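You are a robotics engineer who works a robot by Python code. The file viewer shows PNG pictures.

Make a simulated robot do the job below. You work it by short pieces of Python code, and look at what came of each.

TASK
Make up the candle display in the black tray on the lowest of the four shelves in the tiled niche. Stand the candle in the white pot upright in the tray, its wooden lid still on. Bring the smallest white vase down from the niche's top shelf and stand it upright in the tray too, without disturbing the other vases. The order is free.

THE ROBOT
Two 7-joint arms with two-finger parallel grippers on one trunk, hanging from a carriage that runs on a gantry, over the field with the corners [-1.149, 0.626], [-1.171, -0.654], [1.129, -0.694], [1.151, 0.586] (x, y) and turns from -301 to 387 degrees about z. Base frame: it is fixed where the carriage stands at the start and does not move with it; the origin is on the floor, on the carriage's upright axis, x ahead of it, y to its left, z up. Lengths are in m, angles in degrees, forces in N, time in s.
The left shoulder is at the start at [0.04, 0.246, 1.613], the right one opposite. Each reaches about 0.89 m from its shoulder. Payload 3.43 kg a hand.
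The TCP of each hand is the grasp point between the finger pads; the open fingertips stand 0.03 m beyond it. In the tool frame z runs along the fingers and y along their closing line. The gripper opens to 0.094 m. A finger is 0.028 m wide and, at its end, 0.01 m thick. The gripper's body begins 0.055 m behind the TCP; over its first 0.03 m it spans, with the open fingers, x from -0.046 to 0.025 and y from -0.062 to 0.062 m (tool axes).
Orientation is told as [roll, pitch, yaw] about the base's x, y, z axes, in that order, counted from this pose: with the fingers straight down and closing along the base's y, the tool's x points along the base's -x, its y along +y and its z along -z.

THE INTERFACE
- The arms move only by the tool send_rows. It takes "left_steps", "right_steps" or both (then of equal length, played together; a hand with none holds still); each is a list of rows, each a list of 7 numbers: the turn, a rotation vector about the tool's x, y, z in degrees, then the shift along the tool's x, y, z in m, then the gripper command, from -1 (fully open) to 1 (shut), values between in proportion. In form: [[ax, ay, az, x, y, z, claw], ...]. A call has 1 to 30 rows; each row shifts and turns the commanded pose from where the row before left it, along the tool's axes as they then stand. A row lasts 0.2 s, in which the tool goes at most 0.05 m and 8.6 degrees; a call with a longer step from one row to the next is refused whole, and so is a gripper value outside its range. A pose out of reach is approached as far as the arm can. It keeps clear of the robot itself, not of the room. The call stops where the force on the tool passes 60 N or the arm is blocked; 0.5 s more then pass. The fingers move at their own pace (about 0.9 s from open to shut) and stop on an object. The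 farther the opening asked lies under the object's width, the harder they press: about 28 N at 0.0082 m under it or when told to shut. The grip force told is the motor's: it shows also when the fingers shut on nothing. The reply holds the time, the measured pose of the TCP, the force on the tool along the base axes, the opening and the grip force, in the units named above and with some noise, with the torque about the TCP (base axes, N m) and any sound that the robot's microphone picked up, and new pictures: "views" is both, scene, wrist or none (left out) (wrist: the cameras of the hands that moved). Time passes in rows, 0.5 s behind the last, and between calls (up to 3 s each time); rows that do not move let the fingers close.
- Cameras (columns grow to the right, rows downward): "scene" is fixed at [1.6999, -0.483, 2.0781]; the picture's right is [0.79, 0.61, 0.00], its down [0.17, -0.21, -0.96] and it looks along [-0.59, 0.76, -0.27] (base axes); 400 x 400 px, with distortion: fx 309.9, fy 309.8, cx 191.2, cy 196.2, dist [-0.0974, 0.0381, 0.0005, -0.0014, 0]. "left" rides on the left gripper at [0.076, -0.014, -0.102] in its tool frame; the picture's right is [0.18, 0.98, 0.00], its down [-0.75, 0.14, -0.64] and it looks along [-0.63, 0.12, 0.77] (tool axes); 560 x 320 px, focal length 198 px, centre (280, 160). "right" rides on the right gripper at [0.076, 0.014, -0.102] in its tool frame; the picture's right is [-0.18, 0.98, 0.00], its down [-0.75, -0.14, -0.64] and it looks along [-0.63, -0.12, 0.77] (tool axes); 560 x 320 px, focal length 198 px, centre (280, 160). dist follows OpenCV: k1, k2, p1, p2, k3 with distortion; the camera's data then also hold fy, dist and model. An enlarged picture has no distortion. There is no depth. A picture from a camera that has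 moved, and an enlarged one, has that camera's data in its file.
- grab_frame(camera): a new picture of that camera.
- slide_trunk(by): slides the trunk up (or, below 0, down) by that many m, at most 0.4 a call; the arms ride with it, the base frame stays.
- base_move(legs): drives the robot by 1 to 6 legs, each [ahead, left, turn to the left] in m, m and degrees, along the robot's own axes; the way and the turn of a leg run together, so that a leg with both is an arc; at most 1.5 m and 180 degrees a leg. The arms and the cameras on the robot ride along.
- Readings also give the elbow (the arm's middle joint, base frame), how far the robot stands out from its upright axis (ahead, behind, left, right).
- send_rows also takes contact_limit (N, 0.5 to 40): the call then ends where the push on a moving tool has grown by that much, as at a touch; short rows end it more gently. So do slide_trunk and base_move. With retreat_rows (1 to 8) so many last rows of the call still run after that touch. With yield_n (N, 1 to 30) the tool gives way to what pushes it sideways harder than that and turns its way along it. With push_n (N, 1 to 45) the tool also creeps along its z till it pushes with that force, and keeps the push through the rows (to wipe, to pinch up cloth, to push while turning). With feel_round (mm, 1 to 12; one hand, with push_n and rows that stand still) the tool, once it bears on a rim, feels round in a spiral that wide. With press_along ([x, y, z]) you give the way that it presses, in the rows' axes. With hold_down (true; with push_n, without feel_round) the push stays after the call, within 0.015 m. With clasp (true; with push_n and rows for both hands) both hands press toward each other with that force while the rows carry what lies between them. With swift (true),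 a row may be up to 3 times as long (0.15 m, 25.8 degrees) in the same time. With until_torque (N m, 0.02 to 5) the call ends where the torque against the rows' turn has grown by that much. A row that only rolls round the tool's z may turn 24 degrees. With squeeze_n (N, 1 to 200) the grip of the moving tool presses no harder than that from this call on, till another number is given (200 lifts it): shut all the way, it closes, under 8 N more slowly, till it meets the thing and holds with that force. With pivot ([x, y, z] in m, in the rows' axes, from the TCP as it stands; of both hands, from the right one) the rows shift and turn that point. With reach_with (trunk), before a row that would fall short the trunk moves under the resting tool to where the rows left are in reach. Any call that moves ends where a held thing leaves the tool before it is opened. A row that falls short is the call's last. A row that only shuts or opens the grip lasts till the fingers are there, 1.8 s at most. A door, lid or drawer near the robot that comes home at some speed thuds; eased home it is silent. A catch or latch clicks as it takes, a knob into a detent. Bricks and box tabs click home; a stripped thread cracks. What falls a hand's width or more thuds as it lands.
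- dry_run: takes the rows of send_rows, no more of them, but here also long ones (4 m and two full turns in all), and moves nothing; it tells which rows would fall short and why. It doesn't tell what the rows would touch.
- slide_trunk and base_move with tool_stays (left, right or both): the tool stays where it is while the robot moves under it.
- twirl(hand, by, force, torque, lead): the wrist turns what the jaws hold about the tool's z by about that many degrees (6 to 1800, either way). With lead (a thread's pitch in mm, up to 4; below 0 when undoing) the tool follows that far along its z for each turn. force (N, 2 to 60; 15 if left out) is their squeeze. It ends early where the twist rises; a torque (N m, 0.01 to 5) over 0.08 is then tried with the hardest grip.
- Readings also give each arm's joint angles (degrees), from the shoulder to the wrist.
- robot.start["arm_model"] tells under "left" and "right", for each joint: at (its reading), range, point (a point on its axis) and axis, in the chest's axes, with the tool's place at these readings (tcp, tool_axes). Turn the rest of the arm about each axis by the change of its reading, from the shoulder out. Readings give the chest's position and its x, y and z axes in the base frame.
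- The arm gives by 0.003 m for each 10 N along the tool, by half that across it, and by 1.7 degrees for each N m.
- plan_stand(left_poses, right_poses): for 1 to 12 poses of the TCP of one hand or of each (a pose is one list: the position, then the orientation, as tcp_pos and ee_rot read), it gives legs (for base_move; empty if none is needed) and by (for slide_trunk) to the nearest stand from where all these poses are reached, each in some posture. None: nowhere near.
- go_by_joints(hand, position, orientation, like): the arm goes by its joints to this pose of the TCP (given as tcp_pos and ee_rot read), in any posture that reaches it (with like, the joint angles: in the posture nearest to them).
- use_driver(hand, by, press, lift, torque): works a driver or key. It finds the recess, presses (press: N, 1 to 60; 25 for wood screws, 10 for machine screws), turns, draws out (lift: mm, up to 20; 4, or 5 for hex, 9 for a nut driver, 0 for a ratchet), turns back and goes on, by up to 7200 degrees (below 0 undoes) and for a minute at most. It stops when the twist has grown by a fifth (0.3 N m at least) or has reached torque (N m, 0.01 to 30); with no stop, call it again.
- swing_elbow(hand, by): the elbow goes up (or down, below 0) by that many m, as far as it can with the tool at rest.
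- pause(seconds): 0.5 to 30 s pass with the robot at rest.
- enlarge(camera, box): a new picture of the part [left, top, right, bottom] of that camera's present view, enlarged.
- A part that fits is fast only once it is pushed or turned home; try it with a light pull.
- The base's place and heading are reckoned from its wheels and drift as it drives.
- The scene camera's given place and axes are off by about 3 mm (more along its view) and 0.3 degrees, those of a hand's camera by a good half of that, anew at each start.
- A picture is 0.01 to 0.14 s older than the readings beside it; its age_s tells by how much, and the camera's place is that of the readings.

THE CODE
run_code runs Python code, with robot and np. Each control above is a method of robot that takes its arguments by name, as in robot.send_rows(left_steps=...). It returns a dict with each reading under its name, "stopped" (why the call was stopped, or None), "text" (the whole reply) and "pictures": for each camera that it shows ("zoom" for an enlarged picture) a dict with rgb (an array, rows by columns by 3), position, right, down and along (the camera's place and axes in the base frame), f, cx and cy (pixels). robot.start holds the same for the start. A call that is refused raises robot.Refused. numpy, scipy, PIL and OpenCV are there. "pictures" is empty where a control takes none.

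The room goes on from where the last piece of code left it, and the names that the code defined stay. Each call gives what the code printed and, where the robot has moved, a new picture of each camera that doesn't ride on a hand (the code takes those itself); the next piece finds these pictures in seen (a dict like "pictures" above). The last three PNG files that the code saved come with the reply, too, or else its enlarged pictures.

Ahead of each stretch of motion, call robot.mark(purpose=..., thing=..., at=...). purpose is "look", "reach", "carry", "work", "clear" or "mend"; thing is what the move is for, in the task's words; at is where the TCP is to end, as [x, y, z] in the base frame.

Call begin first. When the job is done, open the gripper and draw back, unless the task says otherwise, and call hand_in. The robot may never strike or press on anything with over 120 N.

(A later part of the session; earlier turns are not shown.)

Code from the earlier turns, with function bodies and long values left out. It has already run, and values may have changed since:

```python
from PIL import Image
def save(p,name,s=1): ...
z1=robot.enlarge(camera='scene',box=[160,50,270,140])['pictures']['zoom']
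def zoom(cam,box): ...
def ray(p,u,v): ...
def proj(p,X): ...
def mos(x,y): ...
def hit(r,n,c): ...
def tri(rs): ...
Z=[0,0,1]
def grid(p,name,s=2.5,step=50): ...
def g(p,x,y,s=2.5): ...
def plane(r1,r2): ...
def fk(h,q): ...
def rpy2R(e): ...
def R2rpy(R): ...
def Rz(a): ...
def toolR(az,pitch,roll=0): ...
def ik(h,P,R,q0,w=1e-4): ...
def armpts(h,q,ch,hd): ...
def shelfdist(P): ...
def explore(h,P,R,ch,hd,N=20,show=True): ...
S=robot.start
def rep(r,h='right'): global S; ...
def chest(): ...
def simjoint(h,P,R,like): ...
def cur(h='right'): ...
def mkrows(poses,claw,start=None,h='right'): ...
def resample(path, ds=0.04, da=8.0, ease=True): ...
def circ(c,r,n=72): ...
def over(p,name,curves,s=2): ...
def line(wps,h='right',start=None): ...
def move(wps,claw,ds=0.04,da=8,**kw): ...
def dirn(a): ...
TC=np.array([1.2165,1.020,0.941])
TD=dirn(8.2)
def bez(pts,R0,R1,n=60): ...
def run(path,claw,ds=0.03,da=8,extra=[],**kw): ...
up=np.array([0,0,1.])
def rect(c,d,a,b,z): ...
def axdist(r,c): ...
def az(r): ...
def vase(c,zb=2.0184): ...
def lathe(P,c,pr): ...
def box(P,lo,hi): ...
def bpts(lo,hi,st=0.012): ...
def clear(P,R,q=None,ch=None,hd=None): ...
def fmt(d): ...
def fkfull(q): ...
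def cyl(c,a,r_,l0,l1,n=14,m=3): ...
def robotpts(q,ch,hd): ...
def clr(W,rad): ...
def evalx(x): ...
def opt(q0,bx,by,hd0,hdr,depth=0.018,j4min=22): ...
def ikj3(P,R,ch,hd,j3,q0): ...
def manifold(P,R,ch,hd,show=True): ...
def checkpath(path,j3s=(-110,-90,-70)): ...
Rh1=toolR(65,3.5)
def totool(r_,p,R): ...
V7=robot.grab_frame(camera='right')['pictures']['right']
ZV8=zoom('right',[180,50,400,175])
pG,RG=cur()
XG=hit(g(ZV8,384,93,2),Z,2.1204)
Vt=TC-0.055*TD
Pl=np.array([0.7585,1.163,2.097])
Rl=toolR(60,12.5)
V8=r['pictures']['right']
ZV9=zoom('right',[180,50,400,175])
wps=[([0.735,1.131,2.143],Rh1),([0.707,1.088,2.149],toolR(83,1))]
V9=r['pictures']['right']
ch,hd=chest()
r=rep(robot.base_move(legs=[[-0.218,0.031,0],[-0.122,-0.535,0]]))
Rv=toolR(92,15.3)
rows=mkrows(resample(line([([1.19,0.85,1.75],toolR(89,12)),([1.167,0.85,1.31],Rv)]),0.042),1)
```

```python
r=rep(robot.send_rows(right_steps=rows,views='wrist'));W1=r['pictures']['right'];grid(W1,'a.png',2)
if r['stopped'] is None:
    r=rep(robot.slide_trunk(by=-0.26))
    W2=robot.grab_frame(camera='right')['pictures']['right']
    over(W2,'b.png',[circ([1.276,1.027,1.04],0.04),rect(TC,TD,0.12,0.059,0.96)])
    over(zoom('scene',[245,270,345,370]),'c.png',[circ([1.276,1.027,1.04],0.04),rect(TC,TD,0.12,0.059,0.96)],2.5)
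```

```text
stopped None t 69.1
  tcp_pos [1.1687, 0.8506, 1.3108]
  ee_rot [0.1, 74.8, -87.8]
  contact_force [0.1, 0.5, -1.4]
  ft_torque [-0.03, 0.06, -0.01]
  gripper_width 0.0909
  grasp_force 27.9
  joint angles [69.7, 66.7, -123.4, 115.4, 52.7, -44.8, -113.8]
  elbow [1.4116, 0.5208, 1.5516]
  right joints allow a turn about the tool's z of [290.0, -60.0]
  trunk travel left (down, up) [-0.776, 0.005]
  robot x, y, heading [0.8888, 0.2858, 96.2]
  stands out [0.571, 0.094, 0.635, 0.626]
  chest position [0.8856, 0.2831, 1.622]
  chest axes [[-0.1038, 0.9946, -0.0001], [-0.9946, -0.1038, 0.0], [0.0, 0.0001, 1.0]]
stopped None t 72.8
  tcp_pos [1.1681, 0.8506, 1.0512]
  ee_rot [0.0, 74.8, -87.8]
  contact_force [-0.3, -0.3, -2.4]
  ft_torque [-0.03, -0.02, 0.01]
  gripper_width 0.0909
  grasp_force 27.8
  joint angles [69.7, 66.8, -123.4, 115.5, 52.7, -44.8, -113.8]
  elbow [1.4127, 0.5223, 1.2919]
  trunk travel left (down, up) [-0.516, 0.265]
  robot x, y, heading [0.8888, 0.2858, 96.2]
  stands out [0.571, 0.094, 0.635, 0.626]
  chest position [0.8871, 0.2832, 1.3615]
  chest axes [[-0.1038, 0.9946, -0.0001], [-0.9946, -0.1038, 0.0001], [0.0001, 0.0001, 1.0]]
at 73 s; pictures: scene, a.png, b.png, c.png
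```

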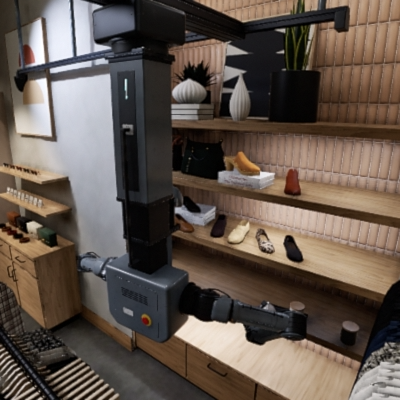

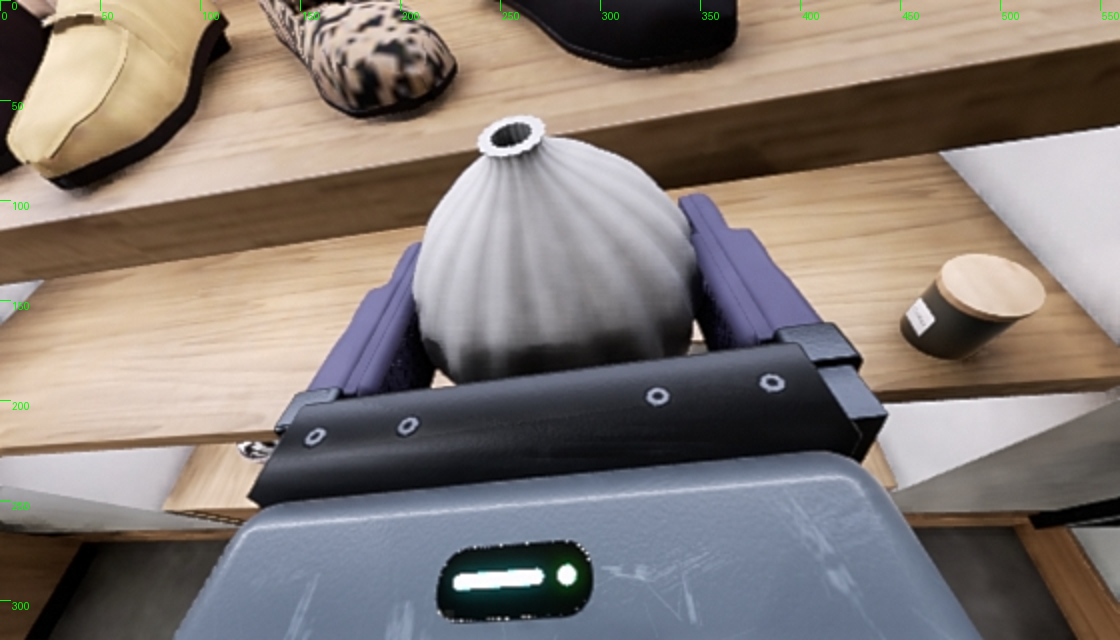

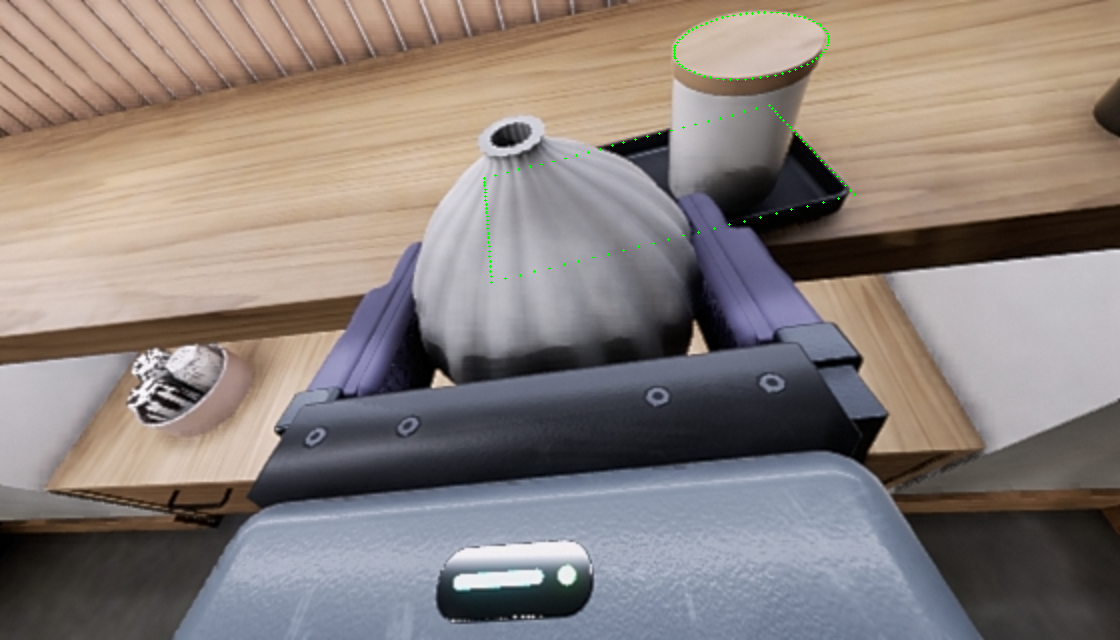

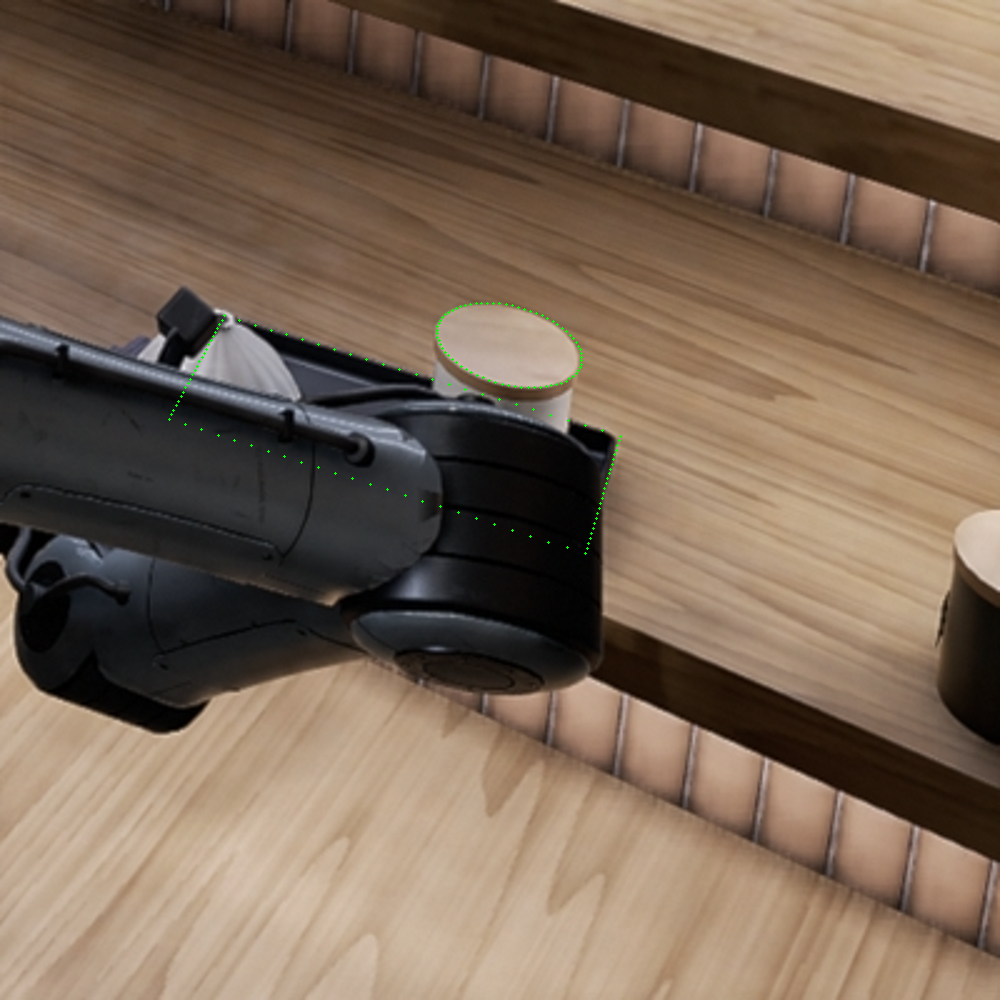

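```python
Gv=np.array([1.162,1.0035,0.9935]);p,R=cur()
robot.mark(purpose='carry',thing='smallest white vase',at=[float(x) for x in Gv])
r=run(bez([p,Gv+0.055*up-0.01*dirn(92),Gv+0.05*up,Gv+0.024*up],R,Rv),1,ds=0.022)
W3=r['pictures']['right'];over(W3,'a.png',[circ([1.276,1.027,1.04],0.04),rect(TC,TD,0.12,0.059,0.96)])
```

```text
stopped None t 75.0
  tcp_pos [1.1621, 1.0043, 1.018]
  ee_rot [0.0, 74.8, -88.0]
  contact_force [0.3, 0.6, -1.4]
  ft_torque [-0.02, 0.0, 0.04]
  gripper_width 0.0909
  grasp_force 28.3
  joint angles [70.2, 50.8, -114.1, 83.6, 27.9, -37.1, -89.0]
  elbow [1.3469, 0.5913, 1.2696]
  right joints allow a turn about the tool's z of [360.0, -100.0]
  trunk travel left (down, up) [-0.516, 0.265]
  robot x, y, heading [0.8888, 0.2858, 96.2]
  stands out [0.723, 0.094, 0.635, 0.569]
  chest position [0.8882, 0.283, 1.3614]
  chest axes [[-0.1038, 0.9946, -0.0002], [-0.9946, -0.1038, 0.0], [0.0, 0.0002, 1.0]]
at 75 s; pictures: scene, a.png
```

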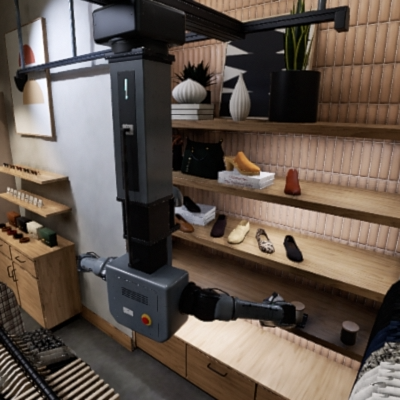

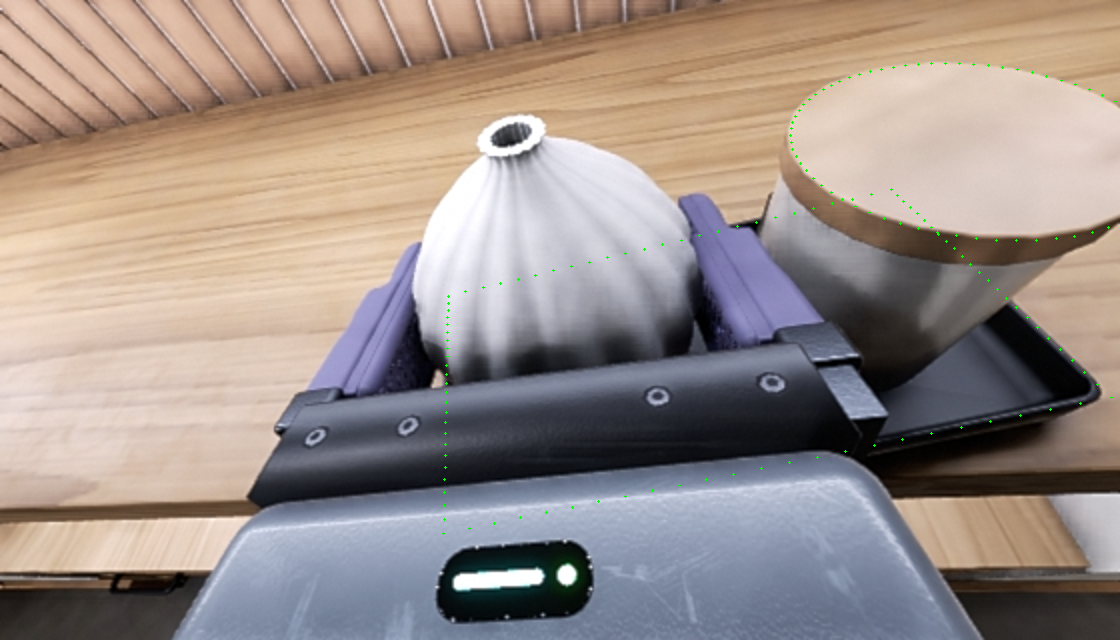

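```python
p,R=cur()
poses=[(np.array([p[0],p[1],z]),R) for z in (1.012,1.006,1.001,0.998,0.996,0.9945,0.993,0.9915,0.990,0.9885,0.987,0.9855)]
r=rep(robot.send_rows(right_steps=mkrows(poses,1),contact_limit=3.5,views='wrist'))
W4=r['pictures']['right'];over(W4,'a.png',[circ([1.276,1.027,1.04],0.04),rect(TC,TD,0.12,0.059,0.96)])
grid(zoom('scene',[250,275,320,345]),'b.png')
```

```text
stopped stopped in row 5 (right hand): the force on the tool changed by as much as was asked; the commanded pose now lies on the row's line, as far along as the tool got t 76.6
  tcp_pos [1.1629, 1.0024, 0.9985]
  ee_rot [0.1, 74.9, -87.8]
  contact_force [-0.7, 0.2, -3.4]
  ft_torque [-0.02, 0.02, -0.01]
  gripper_width 0.0909
  grasp_force 27.3
  joint angles [68.1, 49.1, -114.4, 80.5, 29.7, -36.2, -88.7]
  elbow [1.3425, 0.5906, 1.2616]
  right joints allow a turn about the tool's z of [360.0, -100.0]
  trunk travel left (down, up) [-0.516, 0.265]
  robot x, y, heading [0.8888, 0.2858, 96.2]
  stands out [0.723, 0.094, 0.635, 0.562]
  chest position [0.8882, 0.2831, 1.3613]
  chest axes [[-0.1038, 0.9946, -0.0001], [-0.9946, -0.1038, 0.0001], [0.0, 0.0001, 1.0]]
  stopped in row 5 (right hand) the force on the tool changed by as much as was asked; the commanded pose now lies on the row's line, as far along as the tool got
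at 77 s; pictures: scene, a.png, b.png
```

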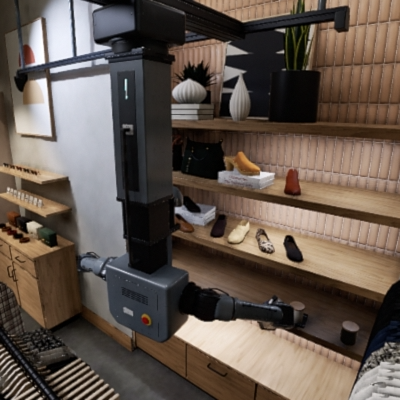

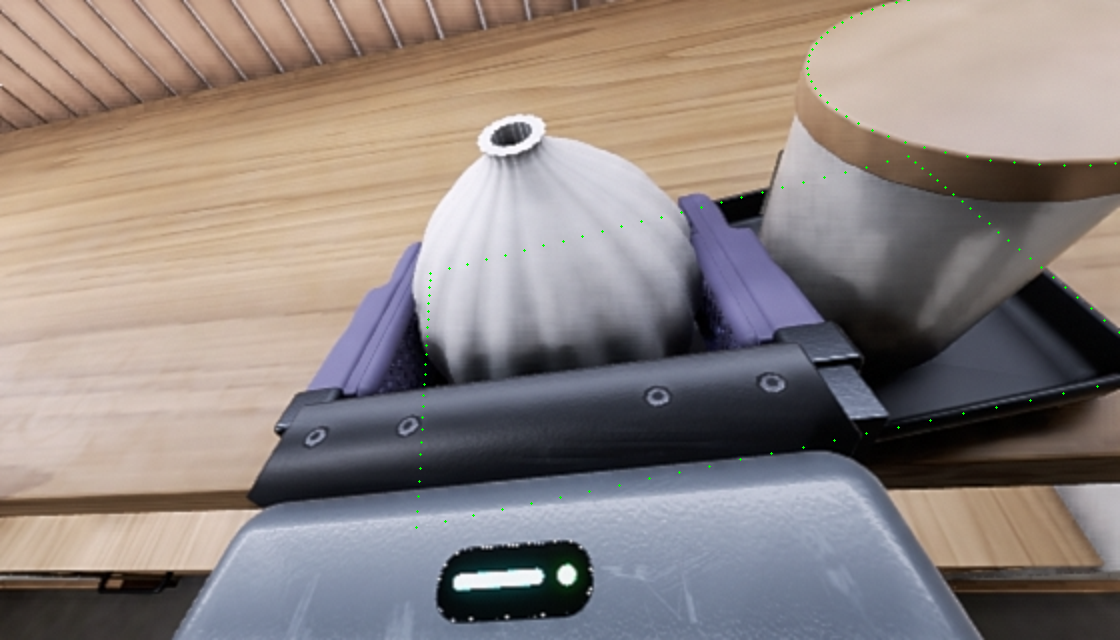

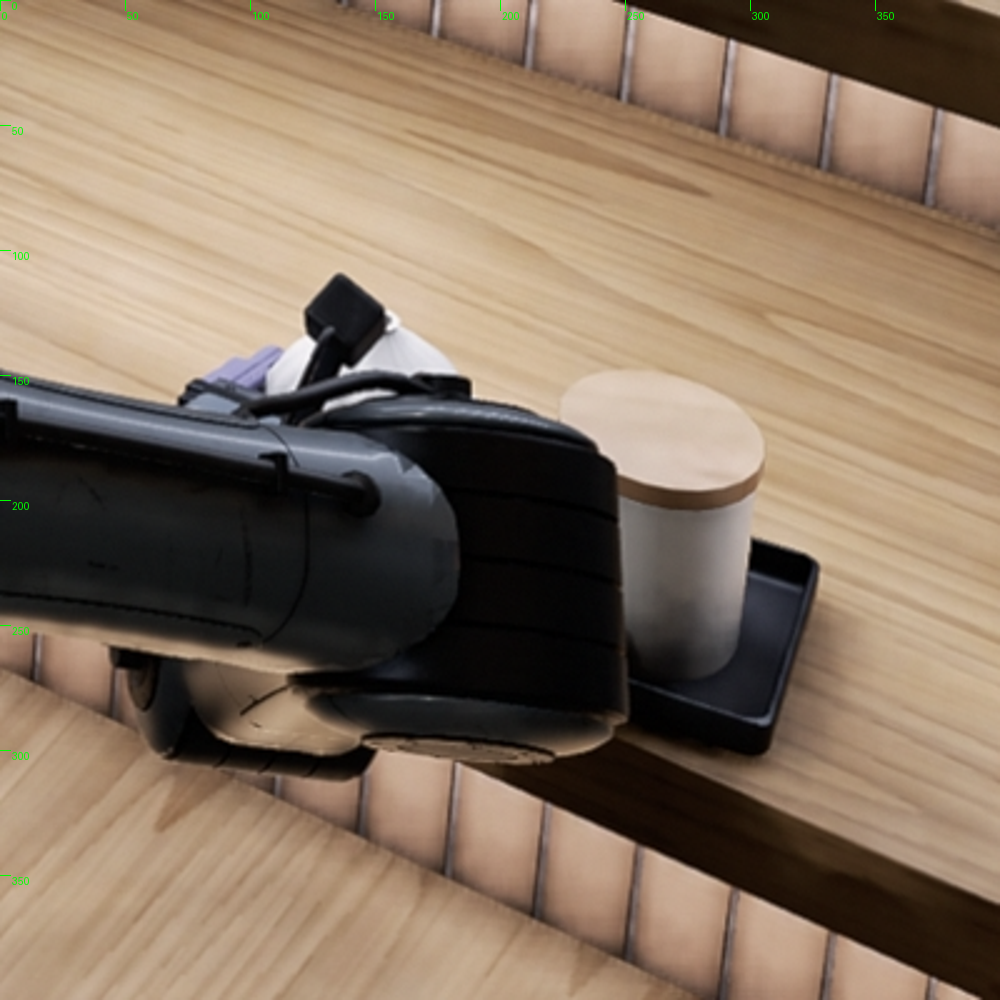

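```python
p,R=cur();print(W4['position']-R@np.array([0.076,0.014,-0.102]), V7['position']-RG@np.array([0.076,0.014,-0.102]))
poses=[(p-0.001*i*up,R) for i in range(1,10)]
r=rep(robot.send_rows(right_steps=mkrows(poses,1),contact_limit=5,views='wrist'))
W5=r['pictures']['right'];over(W5,'a.png',[circ([1.276,1.027,1.04],0.04),rect(TC,TD,0.12,0.059,0.96)])
```

```text
[1.1636 1.0029 0.9995] [0.7618 1.1671 2.0688]
stopped stopped in row 3 (right hand): the force on the tool changed by as much as was asked; the commanded pose now lies on the row's line, as far along as the tool got t 77.8
  tcp_pos [1.1638, 1.003, 0.9981]
  ee_rot [-0.3, 75.1, -88.2]
  contact_force [0.2, 0.3, -0.1]
  ft_torque [0.02, 0.07, -0.01]
  gripper_width 0.0909
  grasp_force 27.7
  joint angles [67.9, 49.0, -114.3, 80.3, 29.8, -36.0, -88.7]
  elbow [1.3425, 0.5906, 1.2616]
  right joints allow a turn about the tool's z of [360.0, -100.0]
  trunk travel left (down, up) [-0.516, 0.265]
  robot x, y, heading [0.8888, 0.2858, 96.2]
  stands out [0.724, 0.094, 0.635, 0.561]
  chest position [0.8883, 0.2832, 1.3614]
  chest axes [[-0.1038, 0.9946, 0.0], [-0.9946, -0.1038, 0.0], [0.0, 0.0, 1.0]]
  stopped in row 3 (right hand) the force on the tool changed by as much as was asked; the commanded pose now lies on the row's line, as far along as the tool got
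at 78 s; pictures: scene, a.png
```

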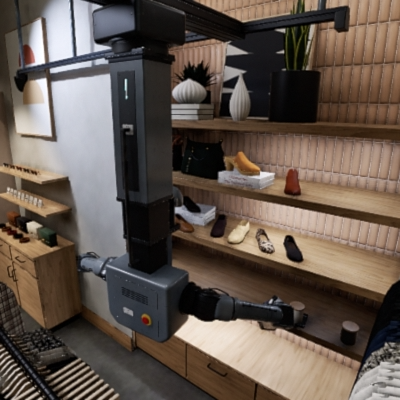

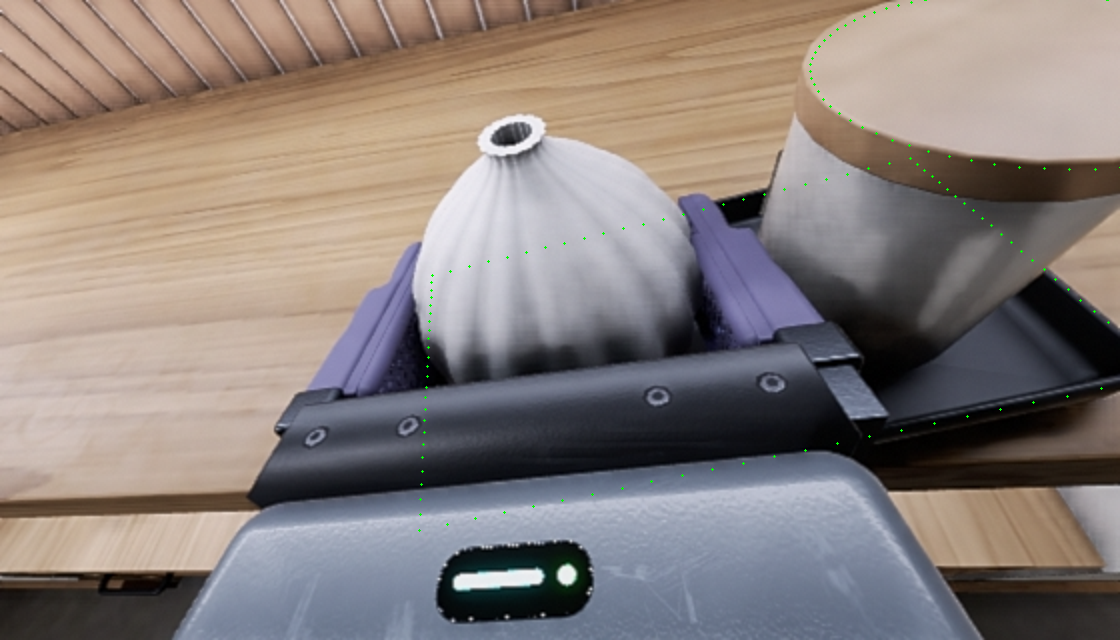

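```python
p,R=cur();Pb=np.array([1.169,0.84,1.10])
robot.mark(purpose='clear',thing='smallest white vase',at=[float(x) for x in Pb])
d0=(0.8*up-0.6*dirn(92));p1=p+0.033*d0
poses=[(p+s_*d0,R) for s_ in (0.003,0.008,0.014,0.022,0.033)]+resample(bez([p1,p1+0.05*d0,Pb],R,R),0.025)
rows=[[0,0,0,0,0,0,-1],[0,0,0,0,0,0,-1]]+mkrows(poses,-1)
print(robot.dry_run(right_steps=rows)['text'])
r=rep(robot.send_rows(right_steps=rows,views='wrist'));W6=r['pictures']['right']
grid(zoom('right',[190,20,450,190]),'a.png',2)
grid(zoom('scene',[250,270,370,370]),'b.png')
zf=zoom('scene',[160,50,270,140])
Image.fromarray(np.hstack([z1['rgb'],zf['rgb']])).resize((1600,800),Image.BICUBIC).save('c.png')
```

```text
every row is in reach
stopped None t 81.9
  tcp_pos [1.1673, 0.8422, 1.1016]
  ee_rot [-0.3, 75.0, -88.1]
  contact_force [-1.1, -0.3, 0.5]
  ft_torque [-0.02, 0.01, 0.01]
  gripper_width 0.0939
  grasp_force 0.0
  joint angles [72.4, 73.1, -119.2, 123.7, 46.7, -47.1, -115.3]
  elbow [1.4265, 0.4949, 1.3103]
  right joints allow a turn about the tool's z of [290.0, -60.0]
  trunk travel left (down, up) [-0.516, 0.265]
  robot x, y, heading [0.8888, 0.2858, 96.2]
  stands out [0.562, 0.094, 0.635, 0.639]
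  chest position [0.8881, 0.2832, 1.3611]
  chest axes [[-0.1038, 0.9946, 0.0001], [-0.9946, -0.1038, 0.0001], [0.0001, 0.0, 1.0]]
at 82 s; pictures: scene, a.png, b.png, c.png
```

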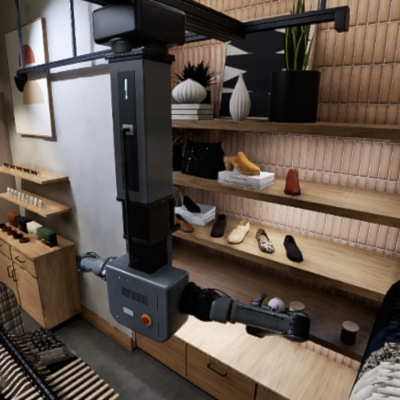

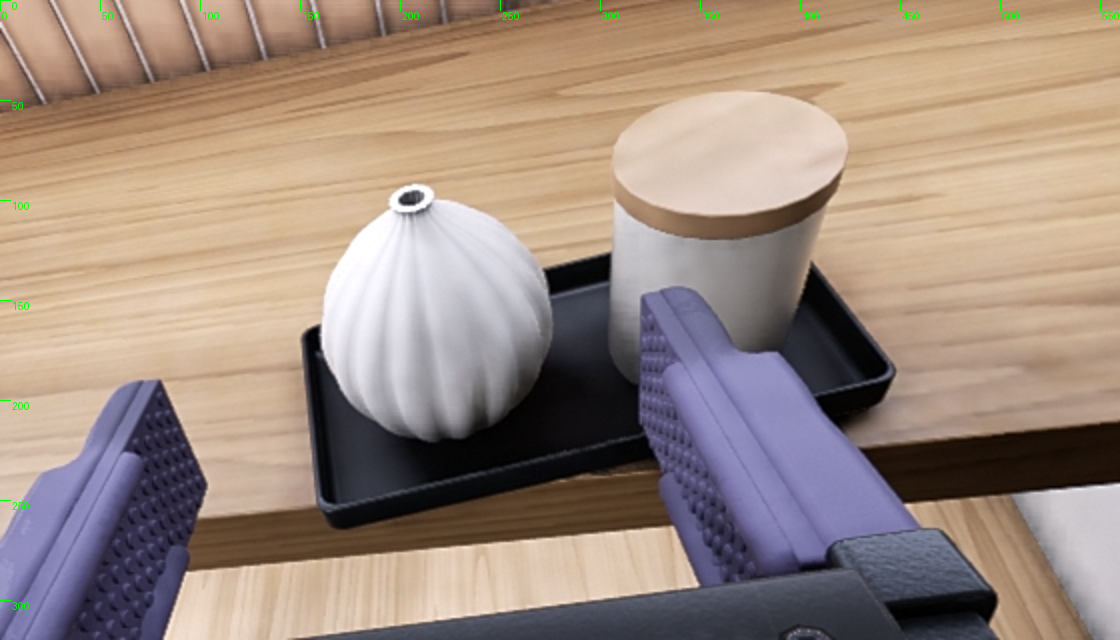

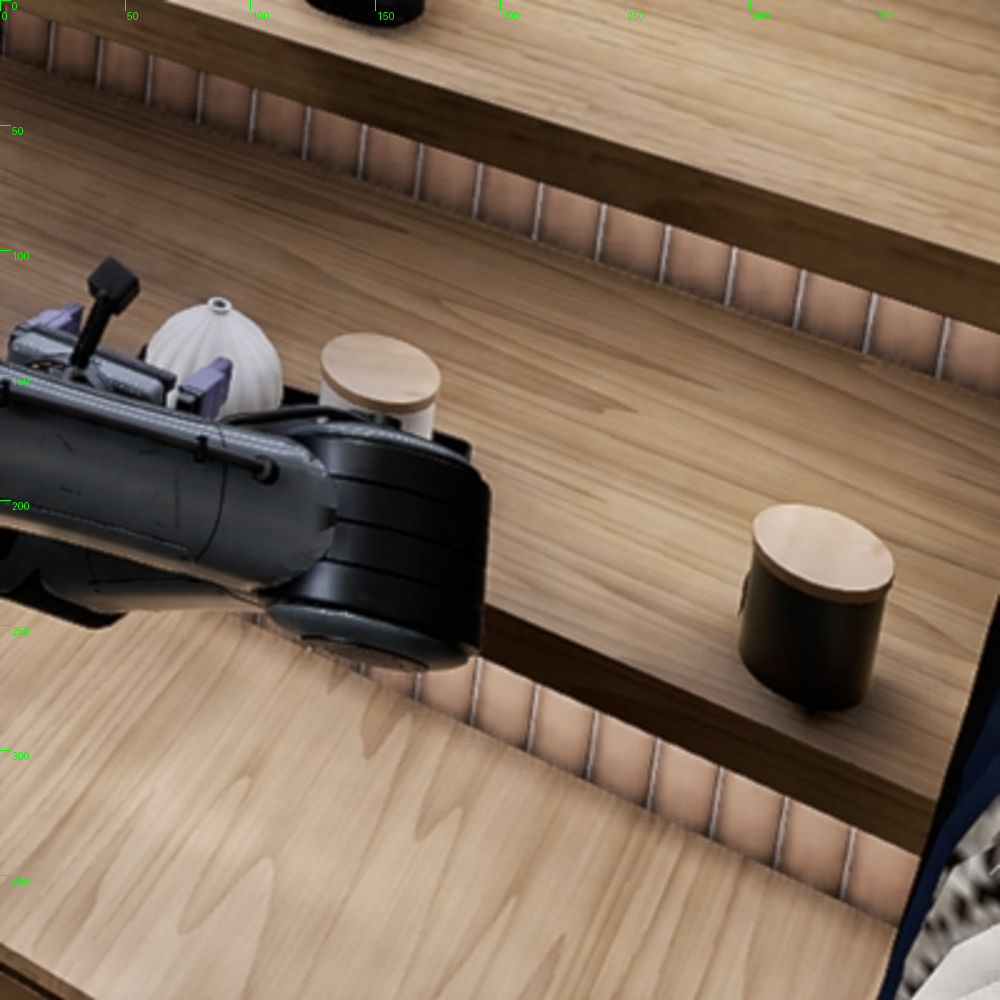

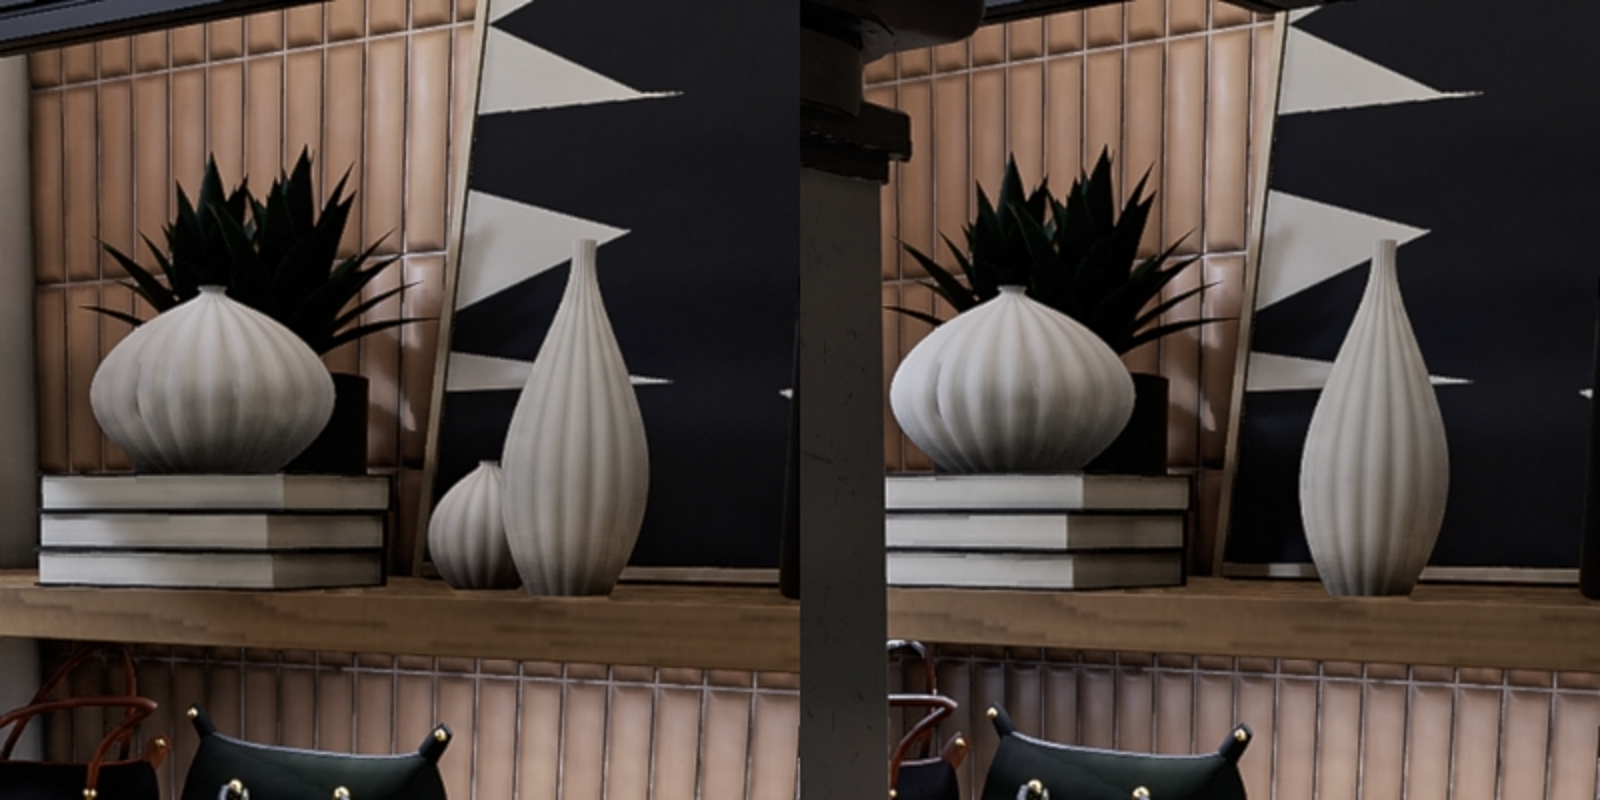

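Request:
hand_in()

```text
Handed in.
```

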